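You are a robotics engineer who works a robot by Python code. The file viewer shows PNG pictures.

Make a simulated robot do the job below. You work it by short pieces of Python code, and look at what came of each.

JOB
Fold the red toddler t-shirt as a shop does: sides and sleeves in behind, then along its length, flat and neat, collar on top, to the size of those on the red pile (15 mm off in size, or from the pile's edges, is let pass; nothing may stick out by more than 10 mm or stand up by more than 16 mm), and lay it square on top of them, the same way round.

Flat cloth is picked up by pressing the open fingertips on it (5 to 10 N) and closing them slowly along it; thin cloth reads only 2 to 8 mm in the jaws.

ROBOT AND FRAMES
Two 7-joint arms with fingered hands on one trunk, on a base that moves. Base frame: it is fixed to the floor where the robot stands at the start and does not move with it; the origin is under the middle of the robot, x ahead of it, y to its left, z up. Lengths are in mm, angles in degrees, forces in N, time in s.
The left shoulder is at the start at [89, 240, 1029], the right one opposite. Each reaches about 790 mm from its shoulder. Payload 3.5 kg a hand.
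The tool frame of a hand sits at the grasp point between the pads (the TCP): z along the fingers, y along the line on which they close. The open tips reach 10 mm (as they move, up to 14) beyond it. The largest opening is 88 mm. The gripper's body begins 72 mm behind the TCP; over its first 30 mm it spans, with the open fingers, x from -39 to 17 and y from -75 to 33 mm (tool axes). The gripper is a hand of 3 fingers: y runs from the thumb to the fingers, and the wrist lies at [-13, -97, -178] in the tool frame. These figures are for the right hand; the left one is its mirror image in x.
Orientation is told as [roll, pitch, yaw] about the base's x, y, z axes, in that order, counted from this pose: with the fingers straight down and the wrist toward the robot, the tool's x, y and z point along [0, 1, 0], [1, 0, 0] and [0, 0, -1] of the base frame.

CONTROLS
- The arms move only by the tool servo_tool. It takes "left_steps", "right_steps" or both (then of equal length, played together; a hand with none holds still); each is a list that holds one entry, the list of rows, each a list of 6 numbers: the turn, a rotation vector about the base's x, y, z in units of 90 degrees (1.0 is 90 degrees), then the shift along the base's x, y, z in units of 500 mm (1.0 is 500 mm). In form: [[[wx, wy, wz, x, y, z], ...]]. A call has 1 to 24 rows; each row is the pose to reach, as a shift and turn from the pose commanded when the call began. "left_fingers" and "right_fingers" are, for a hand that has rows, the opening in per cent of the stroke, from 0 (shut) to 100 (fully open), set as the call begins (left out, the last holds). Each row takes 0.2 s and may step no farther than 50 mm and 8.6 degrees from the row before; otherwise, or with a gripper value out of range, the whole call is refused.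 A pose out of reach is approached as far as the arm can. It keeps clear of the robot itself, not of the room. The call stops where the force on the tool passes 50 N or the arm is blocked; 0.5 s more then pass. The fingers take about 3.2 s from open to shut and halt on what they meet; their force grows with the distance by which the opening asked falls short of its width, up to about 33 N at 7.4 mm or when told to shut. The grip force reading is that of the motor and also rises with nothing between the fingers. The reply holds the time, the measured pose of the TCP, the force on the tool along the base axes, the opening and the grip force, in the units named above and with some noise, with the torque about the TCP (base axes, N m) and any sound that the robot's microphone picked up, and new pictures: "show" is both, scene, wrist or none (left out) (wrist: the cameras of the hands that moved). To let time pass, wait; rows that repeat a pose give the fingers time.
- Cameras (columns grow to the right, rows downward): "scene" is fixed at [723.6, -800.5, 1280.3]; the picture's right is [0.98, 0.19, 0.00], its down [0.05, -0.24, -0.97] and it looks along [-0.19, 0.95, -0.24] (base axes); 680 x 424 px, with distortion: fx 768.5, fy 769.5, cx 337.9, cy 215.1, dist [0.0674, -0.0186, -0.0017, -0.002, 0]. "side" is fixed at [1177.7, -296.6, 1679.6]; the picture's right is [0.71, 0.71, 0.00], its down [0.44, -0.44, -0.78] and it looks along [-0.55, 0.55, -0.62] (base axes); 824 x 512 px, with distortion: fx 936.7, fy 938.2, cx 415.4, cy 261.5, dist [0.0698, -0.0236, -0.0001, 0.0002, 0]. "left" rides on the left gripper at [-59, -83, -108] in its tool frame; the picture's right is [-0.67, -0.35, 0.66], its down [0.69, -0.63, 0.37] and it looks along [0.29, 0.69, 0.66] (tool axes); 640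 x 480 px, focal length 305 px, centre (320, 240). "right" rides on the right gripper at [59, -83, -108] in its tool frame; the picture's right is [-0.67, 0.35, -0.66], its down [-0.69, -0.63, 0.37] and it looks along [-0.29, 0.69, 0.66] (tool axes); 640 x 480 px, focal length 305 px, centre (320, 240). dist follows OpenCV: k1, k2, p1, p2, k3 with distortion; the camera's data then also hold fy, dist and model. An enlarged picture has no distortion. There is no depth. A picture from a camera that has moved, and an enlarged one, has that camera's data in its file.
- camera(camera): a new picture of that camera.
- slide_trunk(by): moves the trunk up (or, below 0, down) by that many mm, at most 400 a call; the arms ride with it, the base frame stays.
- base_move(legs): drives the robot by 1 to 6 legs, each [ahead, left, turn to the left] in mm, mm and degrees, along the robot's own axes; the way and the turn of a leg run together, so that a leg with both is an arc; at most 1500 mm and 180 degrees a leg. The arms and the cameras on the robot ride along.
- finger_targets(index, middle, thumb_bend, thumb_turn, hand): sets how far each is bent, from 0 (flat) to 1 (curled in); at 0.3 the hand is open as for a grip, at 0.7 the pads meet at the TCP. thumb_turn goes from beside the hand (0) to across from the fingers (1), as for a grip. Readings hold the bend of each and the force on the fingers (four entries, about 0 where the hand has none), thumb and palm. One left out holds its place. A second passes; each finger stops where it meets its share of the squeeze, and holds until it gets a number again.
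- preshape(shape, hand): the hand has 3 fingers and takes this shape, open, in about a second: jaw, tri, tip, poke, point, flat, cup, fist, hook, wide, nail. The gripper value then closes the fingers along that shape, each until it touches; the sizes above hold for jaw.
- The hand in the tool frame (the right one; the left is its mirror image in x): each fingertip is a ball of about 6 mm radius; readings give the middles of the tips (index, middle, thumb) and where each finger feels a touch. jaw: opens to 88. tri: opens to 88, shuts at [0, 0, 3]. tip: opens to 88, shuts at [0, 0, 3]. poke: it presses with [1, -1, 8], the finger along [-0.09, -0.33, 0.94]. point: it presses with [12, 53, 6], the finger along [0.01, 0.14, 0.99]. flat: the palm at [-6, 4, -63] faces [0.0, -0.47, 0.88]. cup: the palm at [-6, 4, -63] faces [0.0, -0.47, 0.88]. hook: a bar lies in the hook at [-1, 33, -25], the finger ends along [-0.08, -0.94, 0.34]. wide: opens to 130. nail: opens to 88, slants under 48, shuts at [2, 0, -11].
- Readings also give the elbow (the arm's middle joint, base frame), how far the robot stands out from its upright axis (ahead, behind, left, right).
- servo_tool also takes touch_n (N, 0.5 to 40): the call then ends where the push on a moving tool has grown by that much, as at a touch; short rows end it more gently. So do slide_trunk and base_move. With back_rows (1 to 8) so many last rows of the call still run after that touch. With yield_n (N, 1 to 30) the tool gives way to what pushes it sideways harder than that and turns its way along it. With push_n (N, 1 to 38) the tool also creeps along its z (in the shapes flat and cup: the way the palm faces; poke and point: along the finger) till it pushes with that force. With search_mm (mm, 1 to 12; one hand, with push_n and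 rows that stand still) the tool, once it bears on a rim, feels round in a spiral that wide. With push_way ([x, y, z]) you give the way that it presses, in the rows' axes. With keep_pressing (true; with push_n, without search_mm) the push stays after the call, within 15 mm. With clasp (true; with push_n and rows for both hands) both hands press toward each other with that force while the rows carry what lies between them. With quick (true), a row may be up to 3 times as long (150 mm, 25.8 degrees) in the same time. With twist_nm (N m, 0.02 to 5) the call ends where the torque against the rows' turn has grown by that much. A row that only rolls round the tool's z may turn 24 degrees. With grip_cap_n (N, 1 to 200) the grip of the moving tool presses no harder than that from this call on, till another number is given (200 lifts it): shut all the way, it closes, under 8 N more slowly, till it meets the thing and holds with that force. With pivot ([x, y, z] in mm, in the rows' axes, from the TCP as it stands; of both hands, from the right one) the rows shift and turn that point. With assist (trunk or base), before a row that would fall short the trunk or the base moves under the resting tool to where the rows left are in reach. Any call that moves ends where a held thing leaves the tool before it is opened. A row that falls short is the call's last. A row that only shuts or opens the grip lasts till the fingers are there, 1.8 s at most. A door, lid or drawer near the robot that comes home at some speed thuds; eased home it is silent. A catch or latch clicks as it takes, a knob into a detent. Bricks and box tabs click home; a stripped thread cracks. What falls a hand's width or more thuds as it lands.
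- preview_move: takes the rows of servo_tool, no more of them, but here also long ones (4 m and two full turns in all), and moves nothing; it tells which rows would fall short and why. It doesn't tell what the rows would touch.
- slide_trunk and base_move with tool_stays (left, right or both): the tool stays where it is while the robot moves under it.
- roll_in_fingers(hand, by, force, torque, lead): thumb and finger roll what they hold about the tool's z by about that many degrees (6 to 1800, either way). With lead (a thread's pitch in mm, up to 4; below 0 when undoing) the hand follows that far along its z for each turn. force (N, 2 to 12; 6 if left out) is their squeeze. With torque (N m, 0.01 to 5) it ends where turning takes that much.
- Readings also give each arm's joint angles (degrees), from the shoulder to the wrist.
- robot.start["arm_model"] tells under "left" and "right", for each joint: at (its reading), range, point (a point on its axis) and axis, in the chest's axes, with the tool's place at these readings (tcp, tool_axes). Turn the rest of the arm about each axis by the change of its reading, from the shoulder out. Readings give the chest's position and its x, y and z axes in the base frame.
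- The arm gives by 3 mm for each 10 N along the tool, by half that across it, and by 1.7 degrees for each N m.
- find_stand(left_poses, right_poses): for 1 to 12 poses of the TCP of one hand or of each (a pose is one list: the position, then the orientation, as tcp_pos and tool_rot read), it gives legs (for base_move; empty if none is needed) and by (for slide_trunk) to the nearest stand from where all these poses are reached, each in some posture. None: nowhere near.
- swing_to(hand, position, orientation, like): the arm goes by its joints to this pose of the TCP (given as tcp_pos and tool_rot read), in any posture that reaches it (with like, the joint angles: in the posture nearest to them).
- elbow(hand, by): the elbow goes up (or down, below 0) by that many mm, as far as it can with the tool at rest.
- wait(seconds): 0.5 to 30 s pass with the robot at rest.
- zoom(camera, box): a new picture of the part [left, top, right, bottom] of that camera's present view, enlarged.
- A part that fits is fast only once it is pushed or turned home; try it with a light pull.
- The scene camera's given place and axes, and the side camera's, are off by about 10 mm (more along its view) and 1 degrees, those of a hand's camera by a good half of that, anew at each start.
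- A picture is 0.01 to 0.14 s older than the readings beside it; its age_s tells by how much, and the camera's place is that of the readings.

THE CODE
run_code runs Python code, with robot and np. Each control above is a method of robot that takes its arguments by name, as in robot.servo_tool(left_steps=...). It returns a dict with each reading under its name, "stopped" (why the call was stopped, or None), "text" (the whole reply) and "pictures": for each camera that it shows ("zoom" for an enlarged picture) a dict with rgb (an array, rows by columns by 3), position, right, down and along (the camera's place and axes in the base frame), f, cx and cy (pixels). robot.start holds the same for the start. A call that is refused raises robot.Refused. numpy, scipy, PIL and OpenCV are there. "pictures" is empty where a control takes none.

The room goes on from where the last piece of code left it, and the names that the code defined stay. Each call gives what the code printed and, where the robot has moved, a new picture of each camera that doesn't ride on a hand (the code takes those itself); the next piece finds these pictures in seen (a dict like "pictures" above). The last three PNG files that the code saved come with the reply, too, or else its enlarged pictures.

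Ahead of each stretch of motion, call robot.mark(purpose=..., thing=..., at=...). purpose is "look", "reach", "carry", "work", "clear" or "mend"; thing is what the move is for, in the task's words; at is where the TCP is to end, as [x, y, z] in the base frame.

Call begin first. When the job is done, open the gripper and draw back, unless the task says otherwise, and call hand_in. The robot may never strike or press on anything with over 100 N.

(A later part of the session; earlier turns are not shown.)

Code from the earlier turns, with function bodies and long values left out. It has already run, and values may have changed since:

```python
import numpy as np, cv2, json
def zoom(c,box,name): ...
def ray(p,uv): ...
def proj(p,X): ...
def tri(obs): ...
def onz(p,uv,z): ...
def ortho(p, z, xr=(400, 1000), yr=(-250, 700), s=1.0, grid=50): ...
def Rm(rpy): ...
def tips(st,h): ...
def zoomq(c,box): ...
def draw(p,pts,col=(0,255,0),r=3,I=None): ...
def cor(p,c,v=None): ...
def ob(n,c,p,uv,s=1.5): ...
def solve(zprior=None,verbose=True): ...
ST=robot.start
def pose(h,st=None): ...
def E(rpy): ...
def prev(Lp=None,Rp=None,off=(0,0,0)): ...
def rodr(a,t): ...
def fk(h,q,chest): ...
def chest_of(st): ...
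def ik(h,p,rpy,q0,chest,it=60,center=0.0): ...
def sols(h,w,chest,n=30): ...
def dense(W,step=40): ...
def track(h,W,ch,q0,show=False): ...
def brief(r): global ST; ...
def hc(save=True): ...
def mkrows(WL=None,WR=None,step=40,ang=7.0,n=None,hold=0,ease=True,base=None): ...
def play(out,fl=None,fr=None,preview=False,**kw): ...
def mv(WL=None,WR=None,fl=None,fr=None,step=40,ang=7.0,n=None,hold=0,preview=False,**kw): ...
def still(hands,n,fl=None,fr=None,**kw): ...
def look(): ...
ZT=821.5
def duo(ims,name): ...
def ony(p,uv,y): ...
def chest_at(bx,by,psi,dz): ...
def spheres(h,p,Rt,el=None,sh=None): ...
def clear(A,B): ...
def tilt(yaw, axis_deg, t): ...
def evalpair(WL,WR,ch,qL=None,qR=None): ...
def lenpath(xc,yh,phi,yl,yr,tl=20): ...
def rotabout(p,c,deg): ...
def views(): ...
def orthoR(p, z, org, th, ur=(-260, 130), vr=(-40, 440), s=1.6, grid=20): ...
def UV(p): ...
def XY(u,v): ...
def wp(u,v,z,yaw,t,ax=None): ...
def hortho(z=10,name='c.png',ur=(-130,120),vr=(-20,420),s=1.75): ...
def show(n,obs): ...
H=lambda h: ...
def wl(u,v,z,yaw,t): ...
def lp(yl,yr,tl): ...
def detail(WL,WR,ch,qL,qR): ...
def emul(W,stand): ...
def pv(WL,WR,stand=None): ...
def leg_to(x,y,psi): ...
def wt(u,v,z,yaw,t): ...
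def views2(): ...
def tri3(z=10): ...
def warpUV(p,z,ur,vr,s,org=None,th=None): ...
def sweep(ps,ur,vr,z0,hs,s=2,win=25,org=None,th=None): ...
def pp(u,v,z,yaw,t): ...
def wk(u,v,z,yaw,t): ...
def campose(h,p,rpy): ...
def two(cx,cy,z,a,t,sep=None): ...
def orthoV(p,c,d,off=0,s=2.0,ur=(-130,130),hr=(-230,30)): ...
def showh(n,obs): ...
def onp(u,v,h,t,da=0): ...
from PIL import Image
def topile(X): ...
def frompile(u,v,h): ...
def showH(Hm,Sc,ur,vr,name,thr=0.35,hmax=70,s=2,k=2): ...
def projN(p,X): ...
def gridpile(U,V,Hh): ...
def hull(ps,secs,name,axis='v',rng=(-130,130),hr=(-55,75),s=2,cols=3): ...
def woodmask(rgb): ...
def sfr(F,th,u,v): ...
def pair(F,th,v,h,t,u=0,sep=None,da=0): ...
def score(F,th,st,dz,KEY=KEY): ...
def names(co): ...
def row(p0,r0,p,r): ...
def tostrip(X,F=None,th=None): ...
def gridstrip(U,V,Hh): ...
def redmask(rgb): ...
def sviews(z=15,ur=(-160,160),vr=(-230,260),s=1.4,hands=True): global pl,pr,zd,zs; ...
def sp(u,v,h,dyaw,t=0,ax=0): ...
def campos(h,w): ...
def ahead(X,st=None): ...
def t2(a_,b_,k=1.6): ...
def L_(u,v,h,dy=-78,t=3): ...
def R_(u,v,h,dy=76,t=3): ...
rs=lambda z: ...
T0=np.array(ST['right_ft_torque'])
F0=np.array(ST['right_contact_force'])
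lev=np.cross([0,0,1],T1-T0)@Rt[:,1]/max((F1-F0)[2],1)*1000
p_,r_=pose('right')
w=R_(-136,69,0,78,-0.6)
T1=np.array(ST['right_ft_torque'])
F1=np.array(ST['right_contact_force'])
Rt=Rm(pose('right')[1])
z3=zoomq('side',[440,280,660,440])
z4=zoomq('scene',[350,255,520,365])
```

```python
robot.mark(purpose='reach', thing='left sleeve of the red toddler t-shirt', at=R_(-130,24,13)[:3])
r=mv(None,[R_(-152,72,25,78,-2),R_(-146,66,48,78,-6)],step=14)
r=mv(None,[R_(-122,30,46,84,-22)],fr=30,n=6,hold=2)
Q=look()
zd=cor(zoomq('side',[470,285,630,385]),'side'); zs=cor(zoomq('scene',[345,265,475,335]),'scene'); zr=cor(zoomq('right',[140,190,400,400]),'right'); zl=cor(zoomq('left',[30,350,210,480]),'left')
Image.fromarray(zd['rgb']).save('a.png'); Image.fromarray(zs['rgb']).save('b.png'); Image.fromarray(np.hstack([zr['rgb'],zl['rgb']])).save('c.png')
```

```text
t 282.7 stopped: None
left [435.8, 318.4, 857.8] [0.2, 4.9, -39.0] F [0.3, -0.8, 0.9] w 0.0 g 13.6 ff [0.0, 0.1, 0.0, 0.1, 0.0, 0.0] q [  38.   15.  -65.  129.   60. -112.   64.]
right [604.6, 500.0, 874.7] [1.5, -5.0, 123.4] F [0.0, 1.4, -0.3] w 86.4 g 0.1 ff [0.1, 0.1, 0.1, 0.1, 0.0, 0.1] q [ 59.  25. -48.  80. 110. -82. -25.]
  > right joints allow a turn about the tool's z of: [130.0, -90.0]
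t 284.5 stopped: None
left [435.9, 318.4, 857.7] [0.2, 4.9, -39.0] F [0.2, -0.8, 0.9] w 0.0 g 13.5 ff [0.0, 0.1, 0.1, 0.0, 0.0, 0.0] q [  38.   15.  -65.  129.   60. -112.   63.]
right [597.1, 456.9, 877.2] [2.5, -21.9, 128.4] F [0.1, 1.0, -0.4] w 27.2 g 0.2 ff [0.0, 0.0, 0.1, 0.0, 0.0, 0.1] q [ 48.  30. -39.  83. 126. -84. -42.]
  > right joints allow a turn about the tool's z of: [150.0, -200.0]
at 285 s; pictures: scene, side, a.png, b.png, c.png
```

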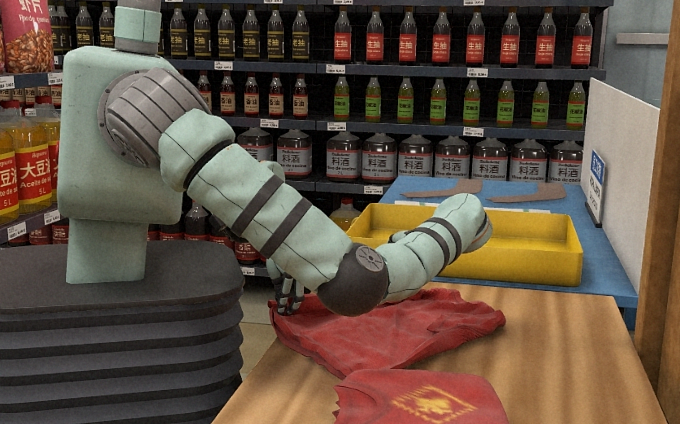

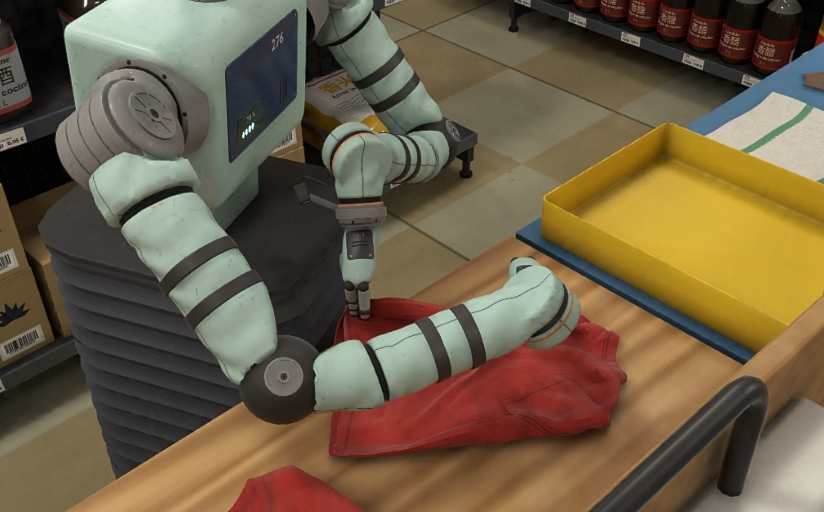

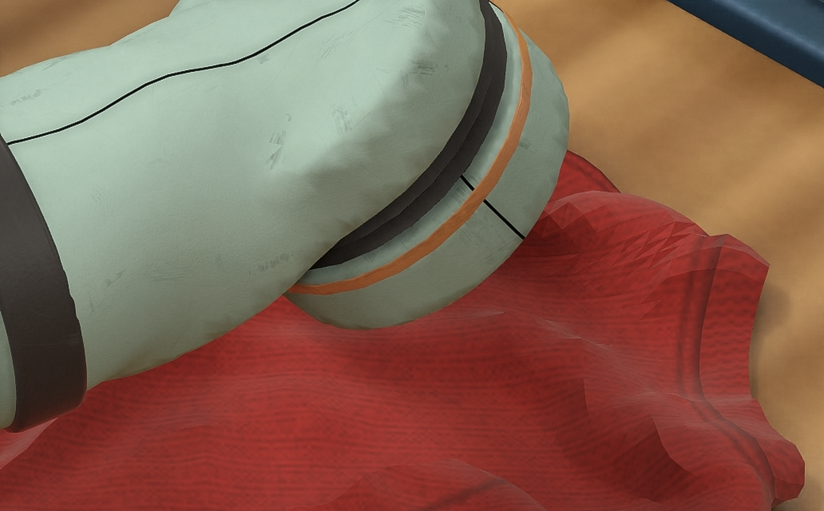

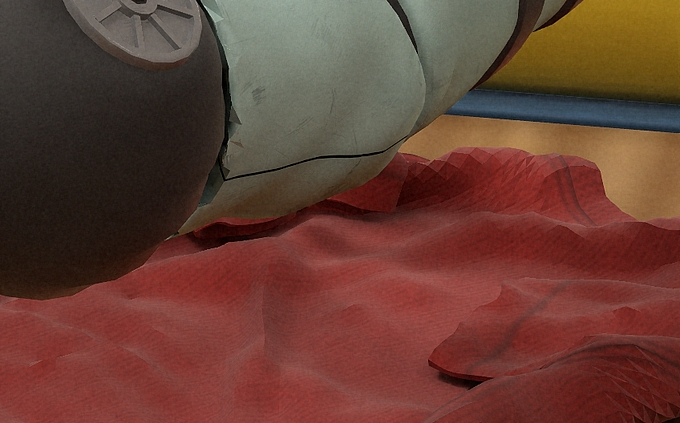

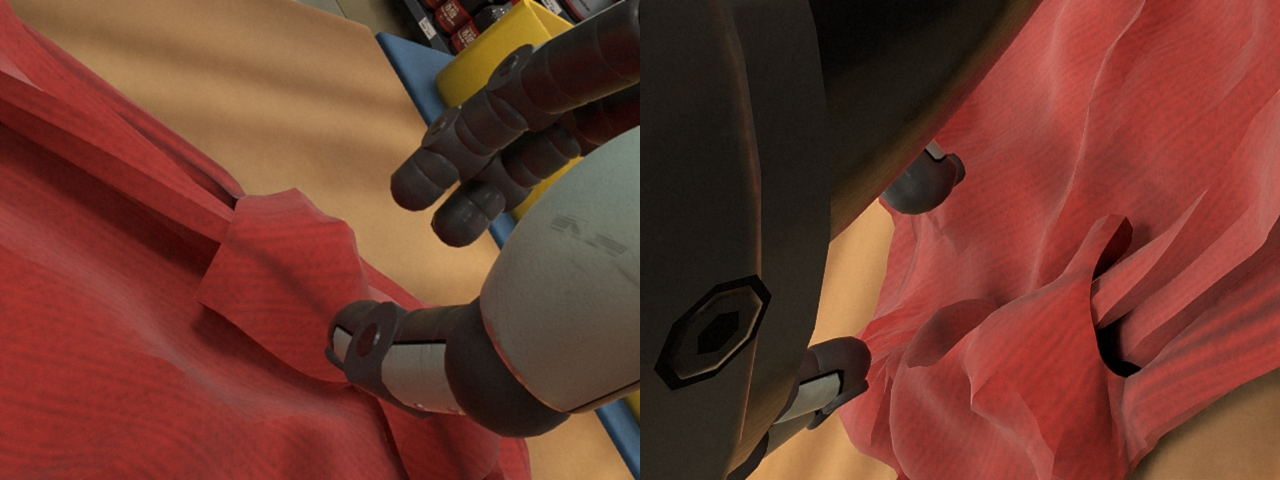

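```python
for n,obs in [('cuff low',[(zr,(196,301)),(zl,(1125-640,216))]),('underarm',[(zr,(238,197)),(zl,(1135-640,374))]),('ridge@underarm',[(zr,(228,222)),(zl,(1092-640,290))]),('peak',[(zr,(298,189)),(zl,(1050-640,478))]),('peak2',[(zr,(352,225)),(zl,(975-640,402))])]:
    o=tri(obs); print(n,tostrip(o[0]),o[1])
for h in (10,14,18): print(h,tostrip(onz(zr,(260,345),ZT+h)),tostrip(onz(zr,(325,380),ZT+h)))
print(ST['right_elbow'],ST['left_elbow'])
detail([L_(-138,-182,26,-84,5)]*2,[R_(-128,24,28,86,-20),R_(-132,24,13,86,-20)],chest_of(ST),ST['left_joint angles'],ST['right_joint angles'])
```

```text
cuff low [-122.8    6.4   12.4] [1.0, 1.0]
underarm [-156.     4.2   14.1] [2.5, 2.5]
ridge@underarm [-138.2    2.6   22.2] [0.9, 0.9]
peak [-166.9   18.    22.2] [0.1, 0.1]
peak2 [-149.3   28.1   34. ] [1.5, 1.5]
10 [-125.5   26.6   10. ] [-127.4   46.4   10. ]
14 [-121.7   24.5   14. ] [-123.5   43.6   14. ]
18 [-117.9   22.4   18. ] [-119.6   40.8   18. ]
[581.0, 89.0, 990.0] [274.0, 617.0, 922.0]
[436. 319. 858.] [  37.   15.  -65.  128.   60. -112.   62.] 0 16 [ 239.  271. -228.] | [ 48.  28. -41.  81. 124. -85. -44.] 0 40 | 122
[436. 319. 858.] [  36.   14.  -64.  128.   59. -112.   61.] 0 16 [ 235.  269. -231.] | [ 47.  27. -41.  79. 123. -84. -46.] 0 41 | 117
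at 285 s; pictures: none, as the robot has not moved
```

```python
robot.mark(purpose='mend', thing='hem of the red toddler t-shirt (draw taut)', at=R_(102,-184,1)[:3])
WL_=[L_(-138,-182,24,-84,5),L_(-137,-183,18,-84,5),L_(-136,-183,14,-84,4)]; WR_=[R_(-60,-45,62,80,-10),R_(42,-170,40,74,0),R_(55,-182,2.5,72,0)]
detail(WL_,WR_,chest_of(ST),ST['left_joint angles'],ST['right_joint angles'])
r=mv(None,WR_,fr=20,step=28,ang=5)
Q=look(); sviews(z=5,vr=(-240,210),ur=(-210,150),s=1.6,hands=True)
```

```text
[436. 319. 856.] [  37.   15.  -65.  128.   59. -111.   62.] 0 16 [ 238.  271. -228.] | [ 43.  47. -40. 106. 120. -83. -27.] 0 38 | 99
[436. 317. 850.] [  36.   15.  -65.  128.   58. -110.   60.] 0 16 [ 233.  271. -233.] | [ 18.  71. -27. 125. 117. -76. -33.] 0 19 | 80
[436. 317. 846.] [  34.   15.  -65.  127.   55. -108.   58.] 0 17 [ 227.  274. -237.] | [ 11.  69. -25. 122. 113. -73. -39.] 0 22 | 90
t 287.6 stopped: None
left [436.0, 318.0, 857.7] [0.2, 5.0, -39.0] F [0.1, -0.8, 1.1] w 0.0 g 14.0 ff [0.0, 0.0, 0.0, 0.0, 0.0, 0.0] q [  38.   15.  -65.  129.   60. -112.   63.]
right [571.8, 181.9, 834.2] [0.1, -0.2, 116.9] F [0.6, -0.2, 0.5] w 15.4 g 0.0 ff [0.0, 0.0, 0.0, 0.0, 0.0, 0.0] q [ 11.  70. -26. 122. 113. -72. -39.]
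  > right joints allow a turn about the tool's z of: [80.0, -210.0]
at 288 s; pictures: scene, side, tips.png, hands.png, o.png
```

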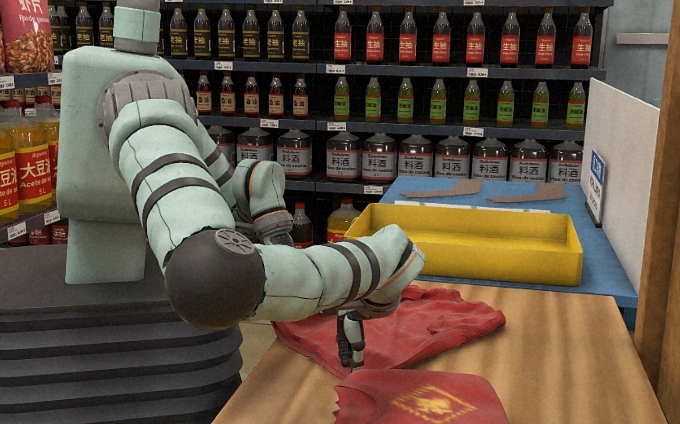

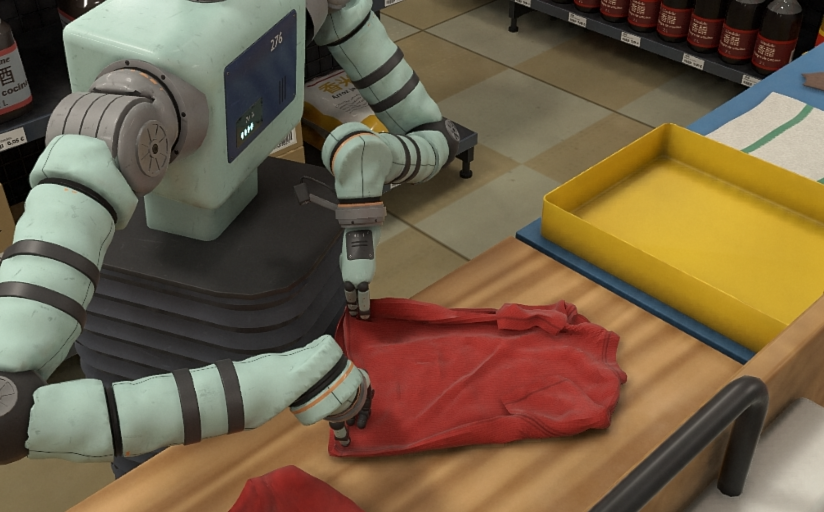

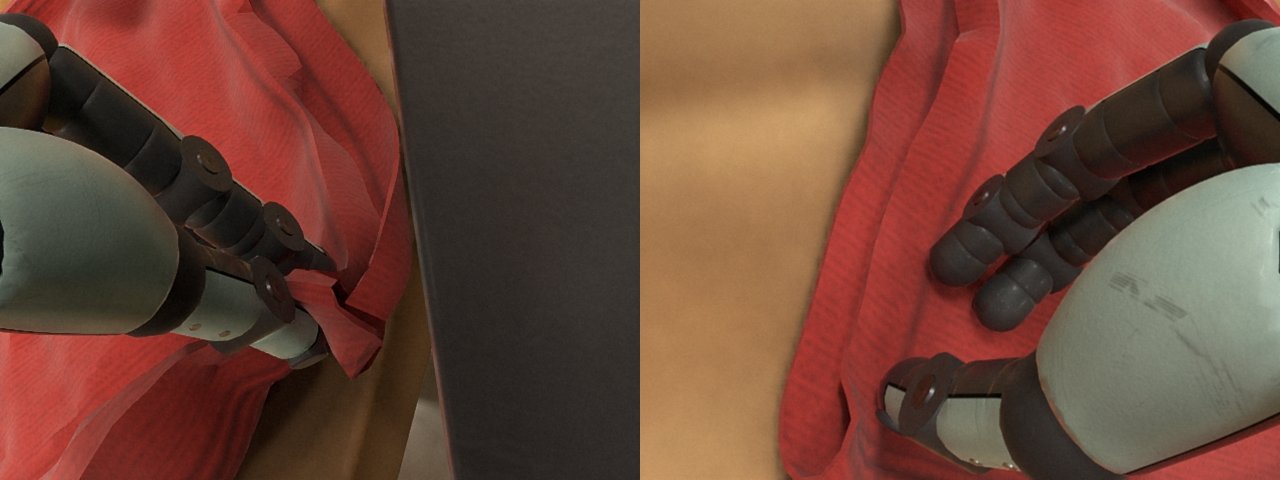

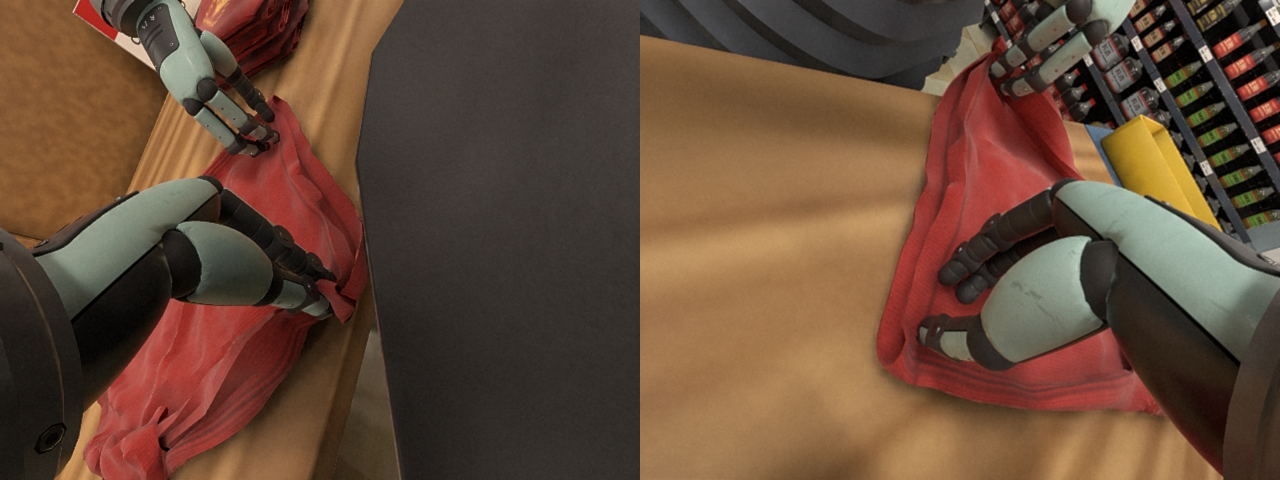

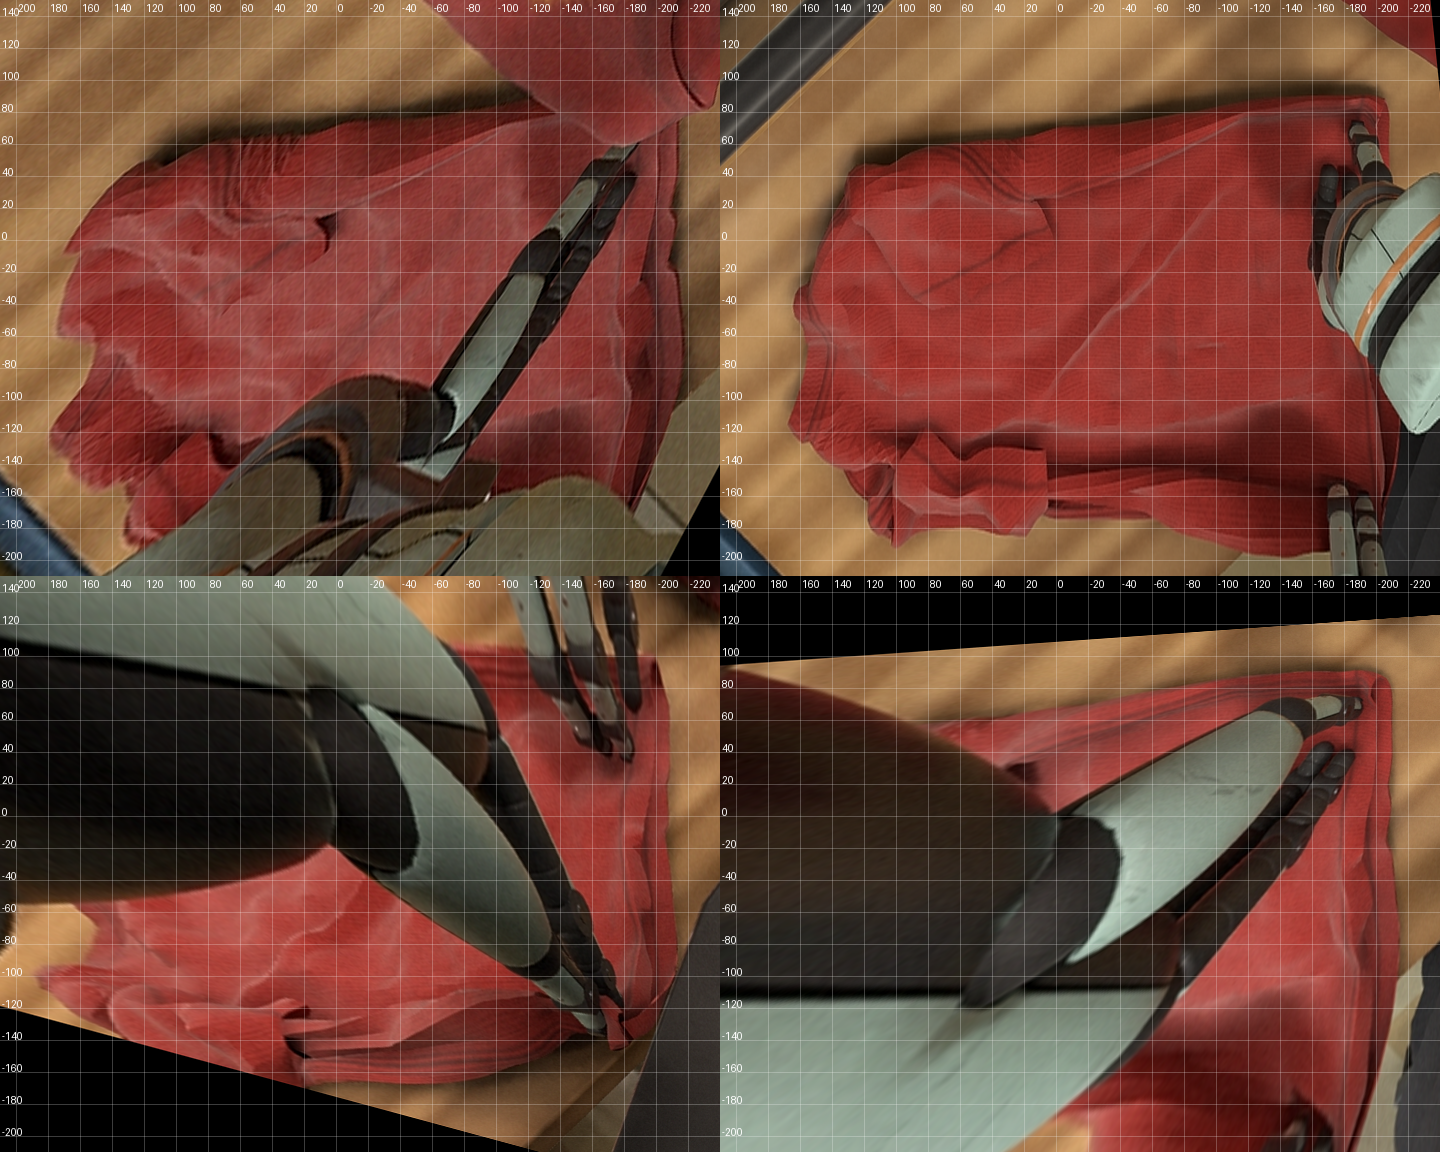

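```python
r=mv(None,[R_(56,-182,0.8,72,0)],n=2)
r=mv(None,[R_(100,-182,0.8,72,0)],step=8,push_n=5)
Q=look(); sviews(z=5,vr=(-240,210),ur=(-210,150),s=1.6,hands=True)
```

```text
t 288.5 stopped: None
left [435.9, 317.9, 857.6] [0.2, 5.0, -39.0] F [0.0, -0.7, 1.3] w 0.0 g 14.6 ff [0.1, 0.0, 0.0, 0.0, 0.0, 0.0] q [  38.   15.  -65.  129.   60. -112.   63.]
right [573.8, 182.3, 832.8] [0.1, -0.2, 116.9] F [0.6, 0.2, 1.4] w 15.4 g 0.0 ff [0.0, 0.0, 0.0, 0.1, 0.1, 0.0] q [ 11.  70. -26. 122. 113. -72. -40.]
  > right joints allow a turn about the tool's z of: [80.0, -210.0]
t 290.4 stopped: None
left [436.3, 317.6, 857.6] [0.2, 4.9, -39.0] F [1.6, -2.2, 0.9] w 0.0 g 14.2 ff [0.0, 0.0, 0.0, 0.0, 0.0, 0.1] q [  38.   15.  -65.  129.   60. -112.   63.]
right [603.2, 151.2, 832.0] [-0.2, 0.0, 116.9] F [-2.2, 3.2, 4.5] w 19.8 g 12.7 ff [0.0, 0.0, 0.0, 0.0, 0.1, 0.1] q [  9.  73. -23. 116. 120. -74. -48.]
  > right joints allow a turn about the tool's z of: [180.0, -200.0]
at 292 s; pictures: scene, side, tips.png, hands.png, o.png
```

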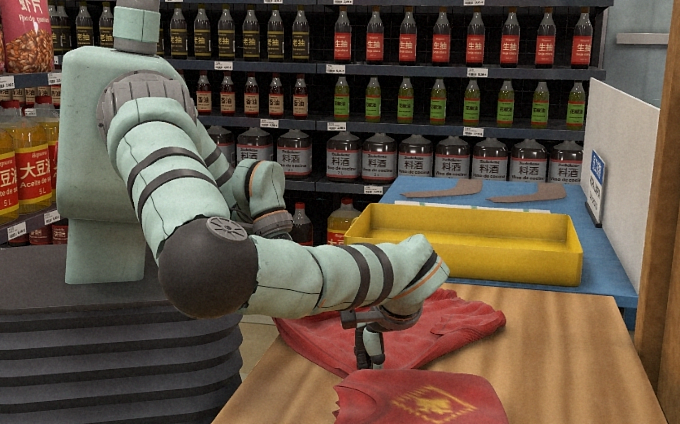

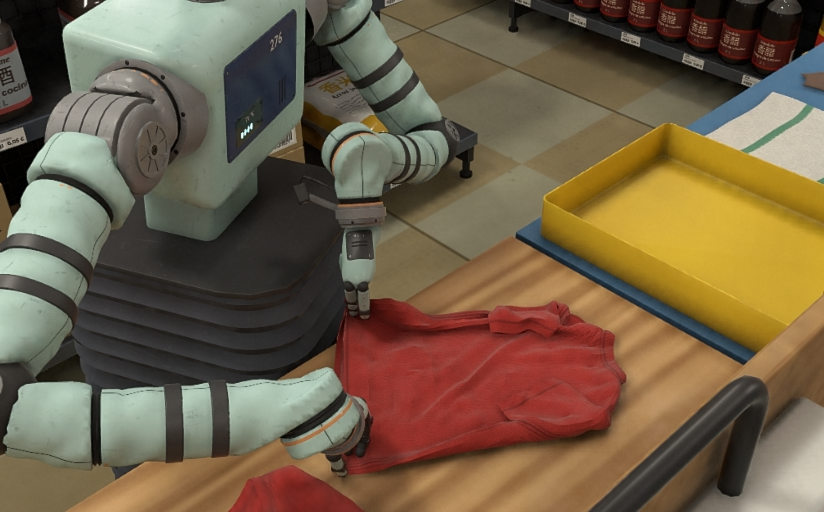

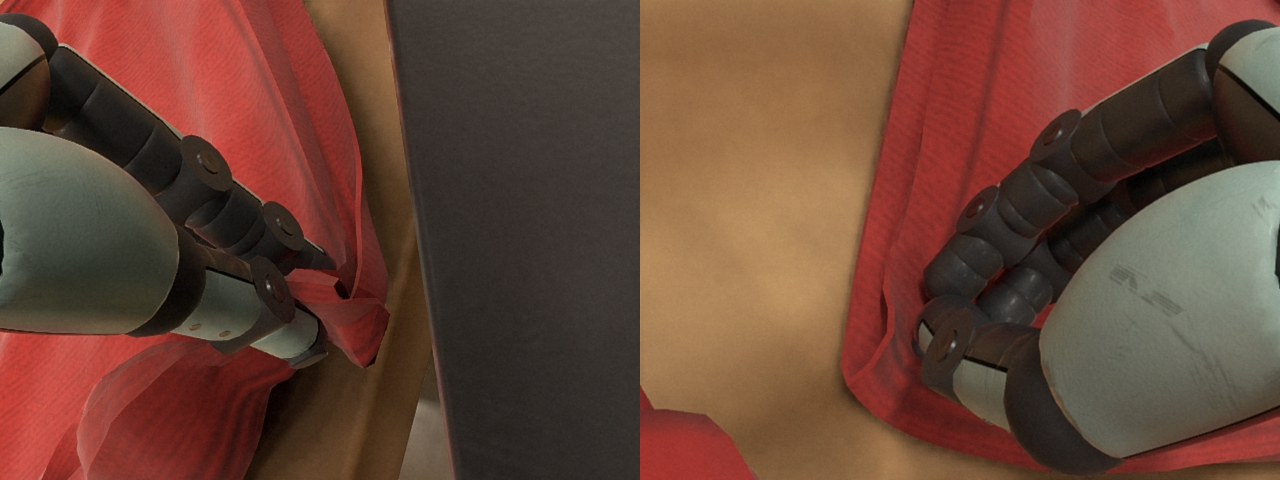

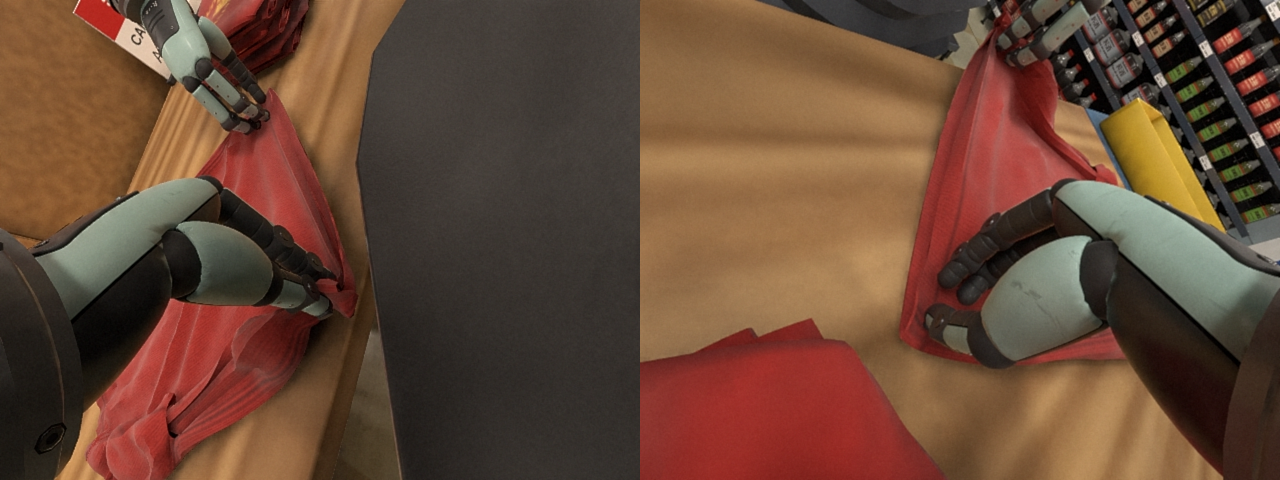

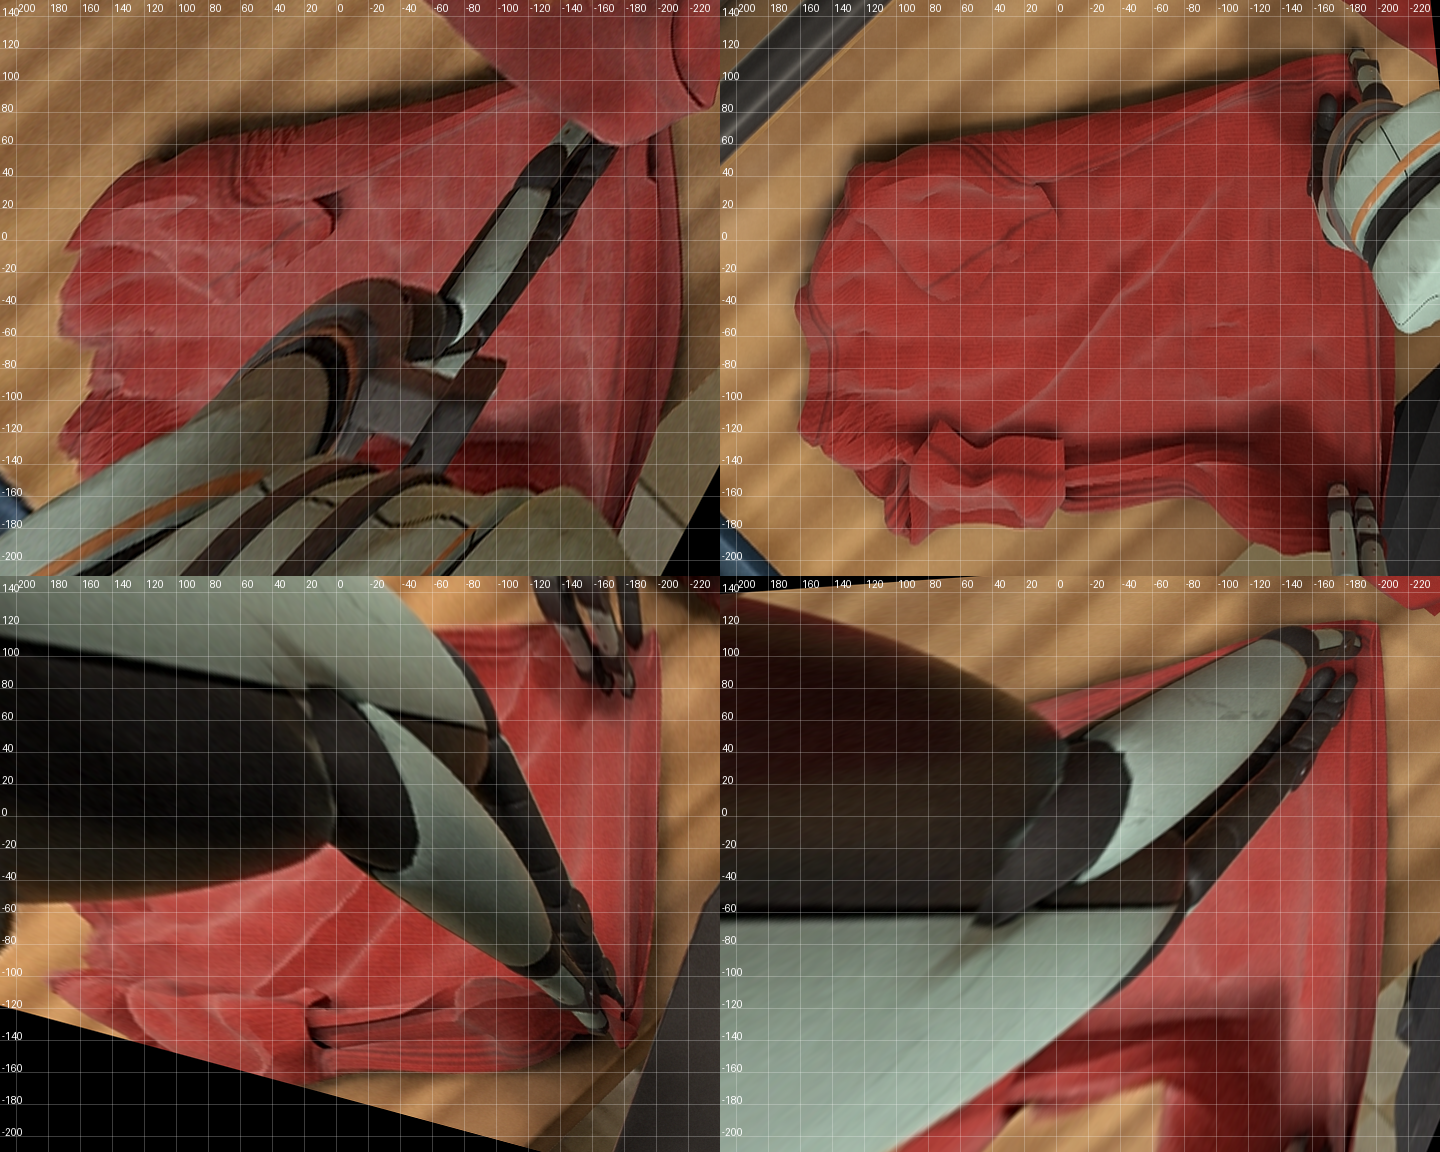

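```python
Q=look(); sviews(z=8,ur=(-220,180),vr=(-260,240),s=1.4)
duo([rs(zs),rs(zd)],'z.png')
brief(ST)
print(tostrip(pose('left')[0]),tostrip(pose('right')[0]))
```

```text
t 290.4 stopped: None
left [436.3, 317.6, 857.6] [0.2, 4.9, -39.0] F [1.6, -2.2, 0.9] w 0.0 g 14.2 ff [0.0, 0.0, 0.0, 0.0, 0.0, 0.1] q [  38.   15.  -65.  129.   60. -112.   63.]
right [603.2, 151.2, 832.0] [-0.2, 0.0, 116.9] F [-2.2, 3.2, 4.5] w 19.8 g 12.7 ff [0.0, 0.0, 0.0, 0.0, 0.1, 0.1] q [  9.  73. -23. 116. 120. -74. -48.]
  > right joints allow a turn about the tool's z of: [180.0, -200.0]
[-136.7 -182.5   36.1] [  99.  -182.2   10.5]
at 292 s; pictures: hands.png, o.png, z.png
```

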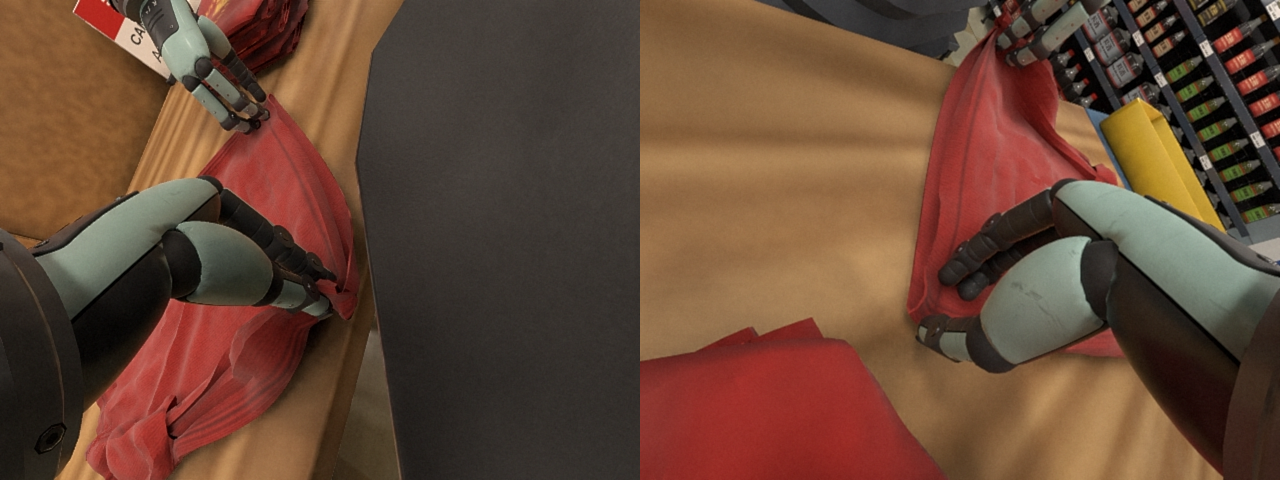

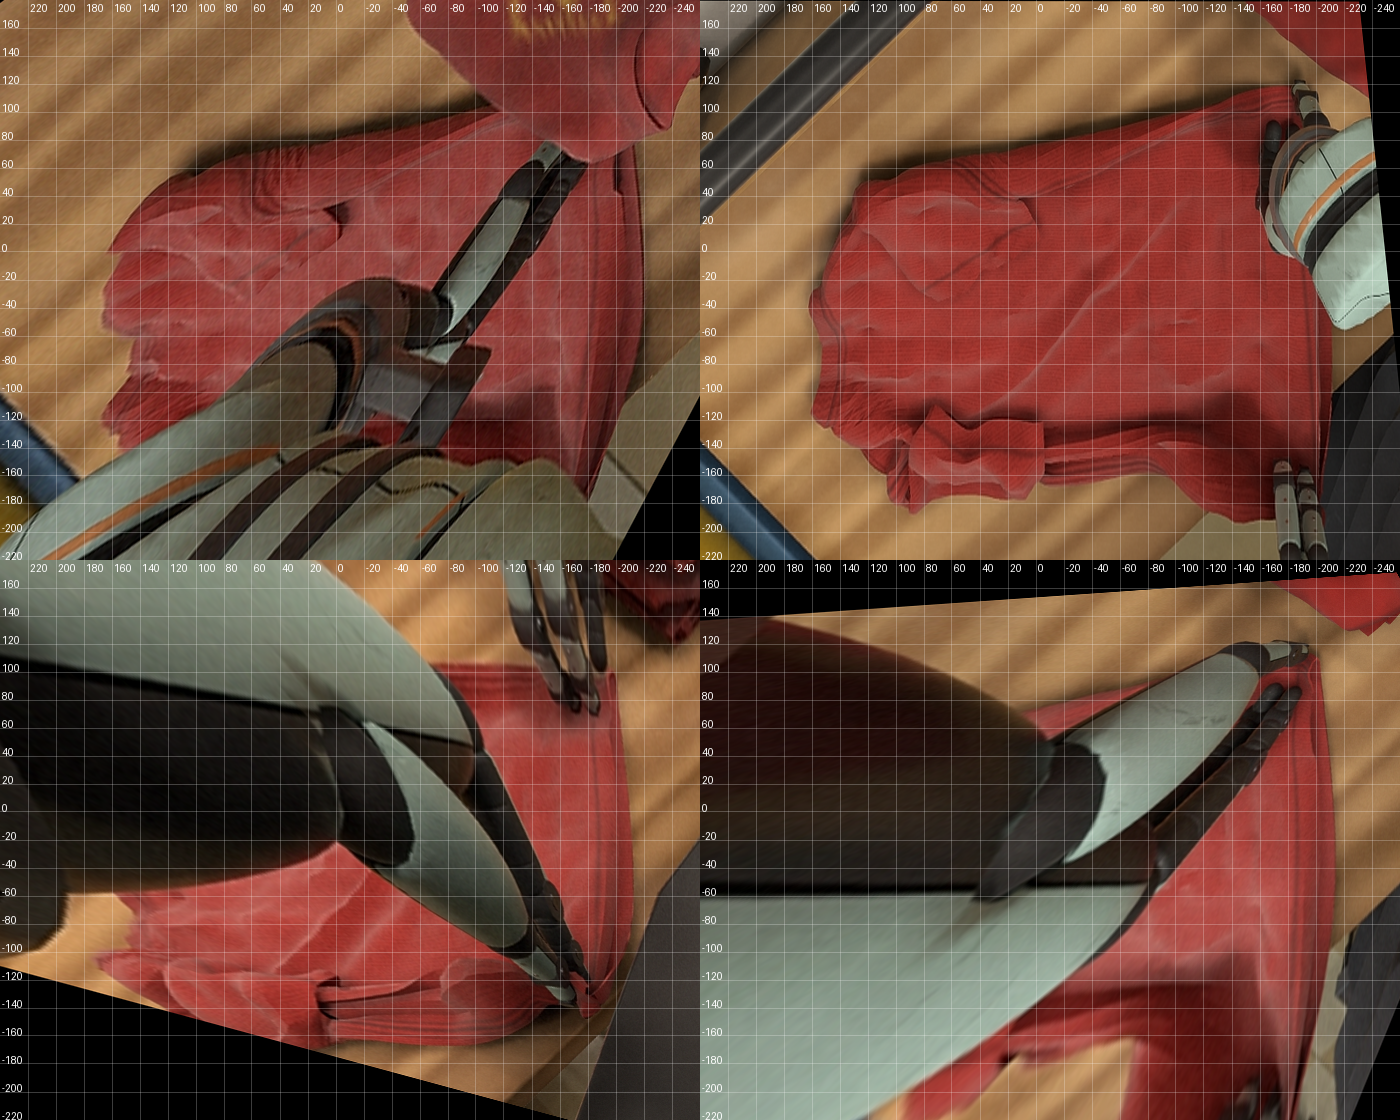

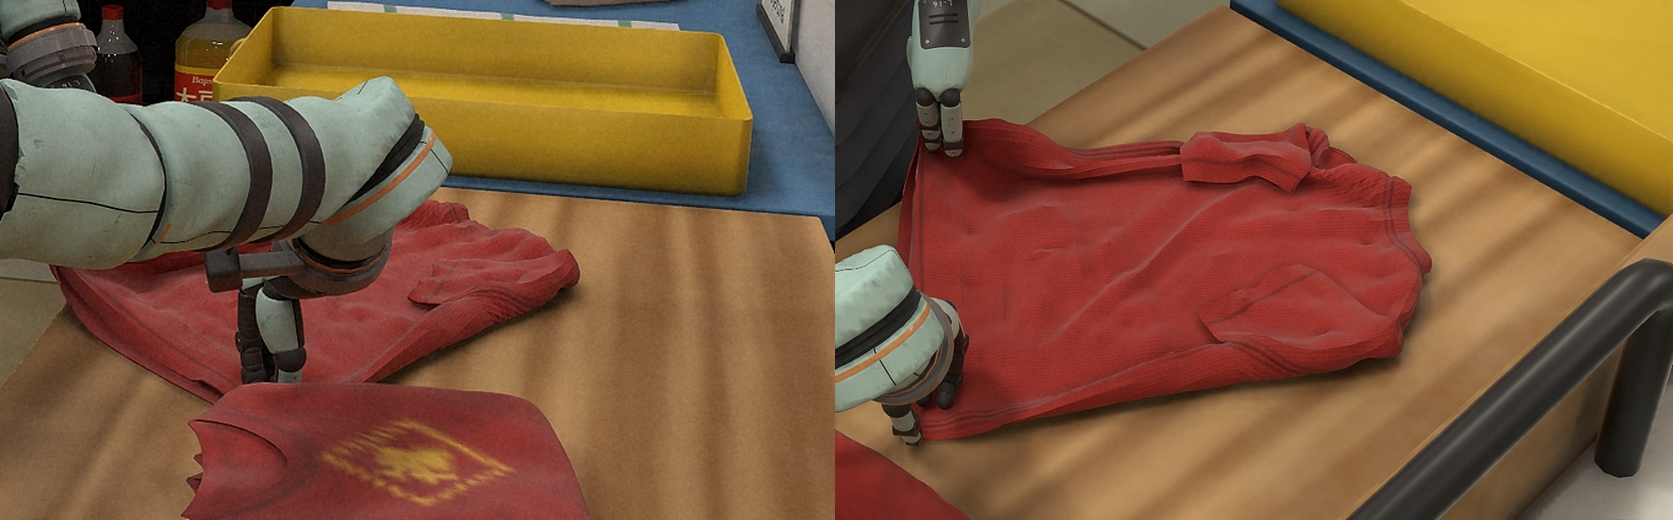

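```python
a=zoomq('left',[220,220,400,420]); b=zoomq('right',[290,0,450,130]); c=zoomq('side',[320,280,440,370])
duo([rs(a),rs(b),rs(c)],'z.png')
```

```text
at 292 s; pictures: none, as the robot has not moved
```

View z.png

```text
The path z.png is not an absolute path, it should start with `/`. Maybe you meant /z.png?
```

```python
import os
print(os.getcwd())
duo([rs(a),rs(b),rs(c)],'z2.png')
```

```text
/workdir/runs/start0
at 292 s; pictures: none, as the robot has not moved
```

View /workdir/runs/start0/z2.png

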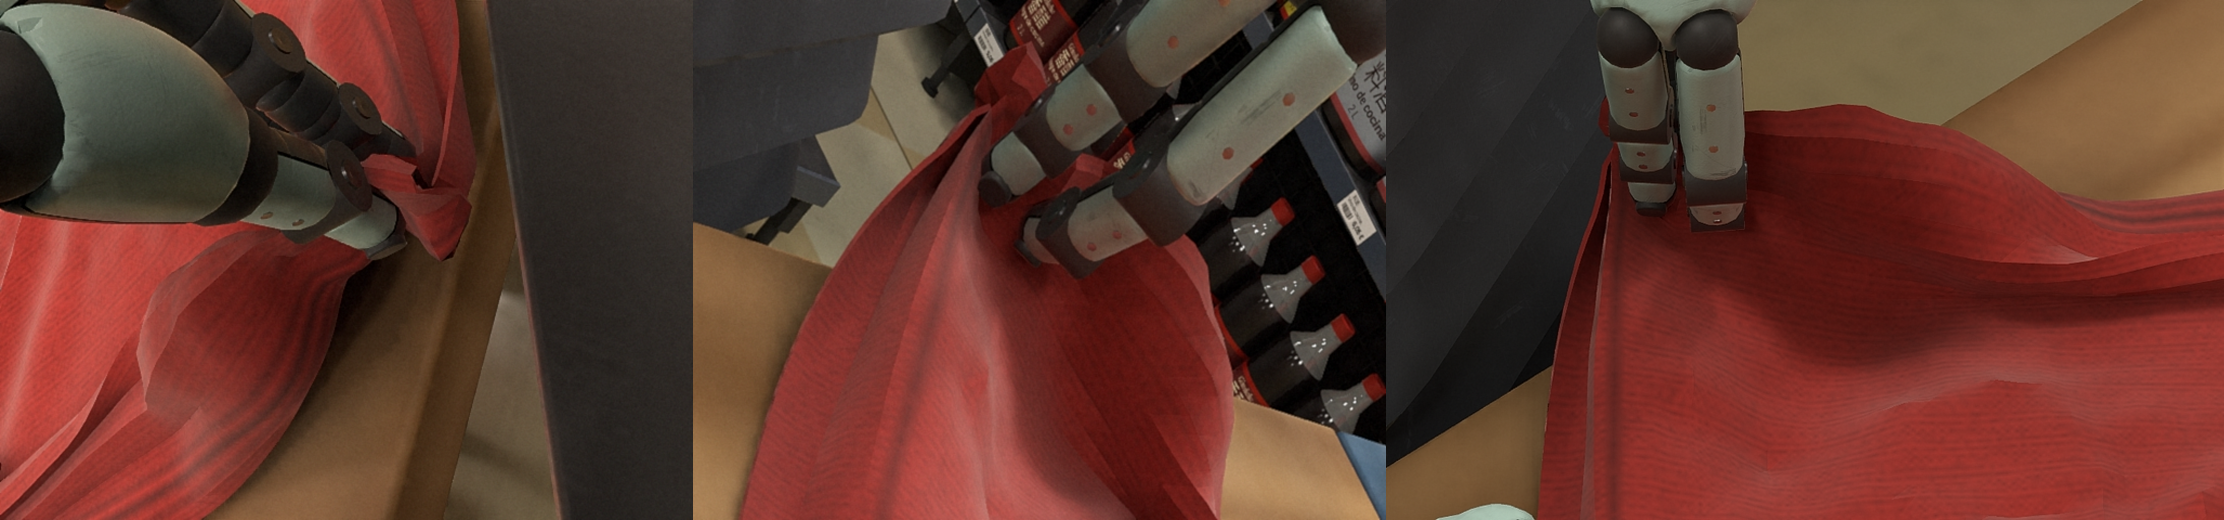

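```python
WL=[L_(-122,-182,42,-84,11),L_(-100,-182,44,-84,18),L_(-80,-182,28,-84,24),L_(-72,-182,11,-84,26)]
pv(WL,None)
robot.mark(purpose='work',thing='left side of the red t-shirt',at=[float(x) for x in np.round(WL[-1][:3])])
r=mv(WL,None,step=14,ang=5)
Q=look(); sviews(z=8,ur=(-220,180),vr=(-260,240),s=1.4)
duo([rs(zs),rs(zd)],'z.png')
```

```text
['every row is in reach']
t 293.6 stopped: None
left [482.0, 272.6, 842.0] [3.2, 25.9, -38.3] F [1.3, -0.3, 0.6] w 0.0 g 14.7 ff [0.0, 0.1, 0.1, 0.0, 0.0, 0.0] q [  58.   -1.  -69.   98.   83. -121.   74.]
right [603.3, 150.9, 831.8] [-0.2, 0.1, 116.9] F [-0.3, 2.2, 3.9] w 18.9 g 0.0 ff [0.1, 0.0, 0.0, 0.0, 0.0, 0.0] q [  9.  73. -23. 116. 120. -74. -48.]
  > left joints allow a turn about the tool's z of: [90.0, -60.0]
at 294 s; pictures: scene, side, hands.png, o.png, z.png
```

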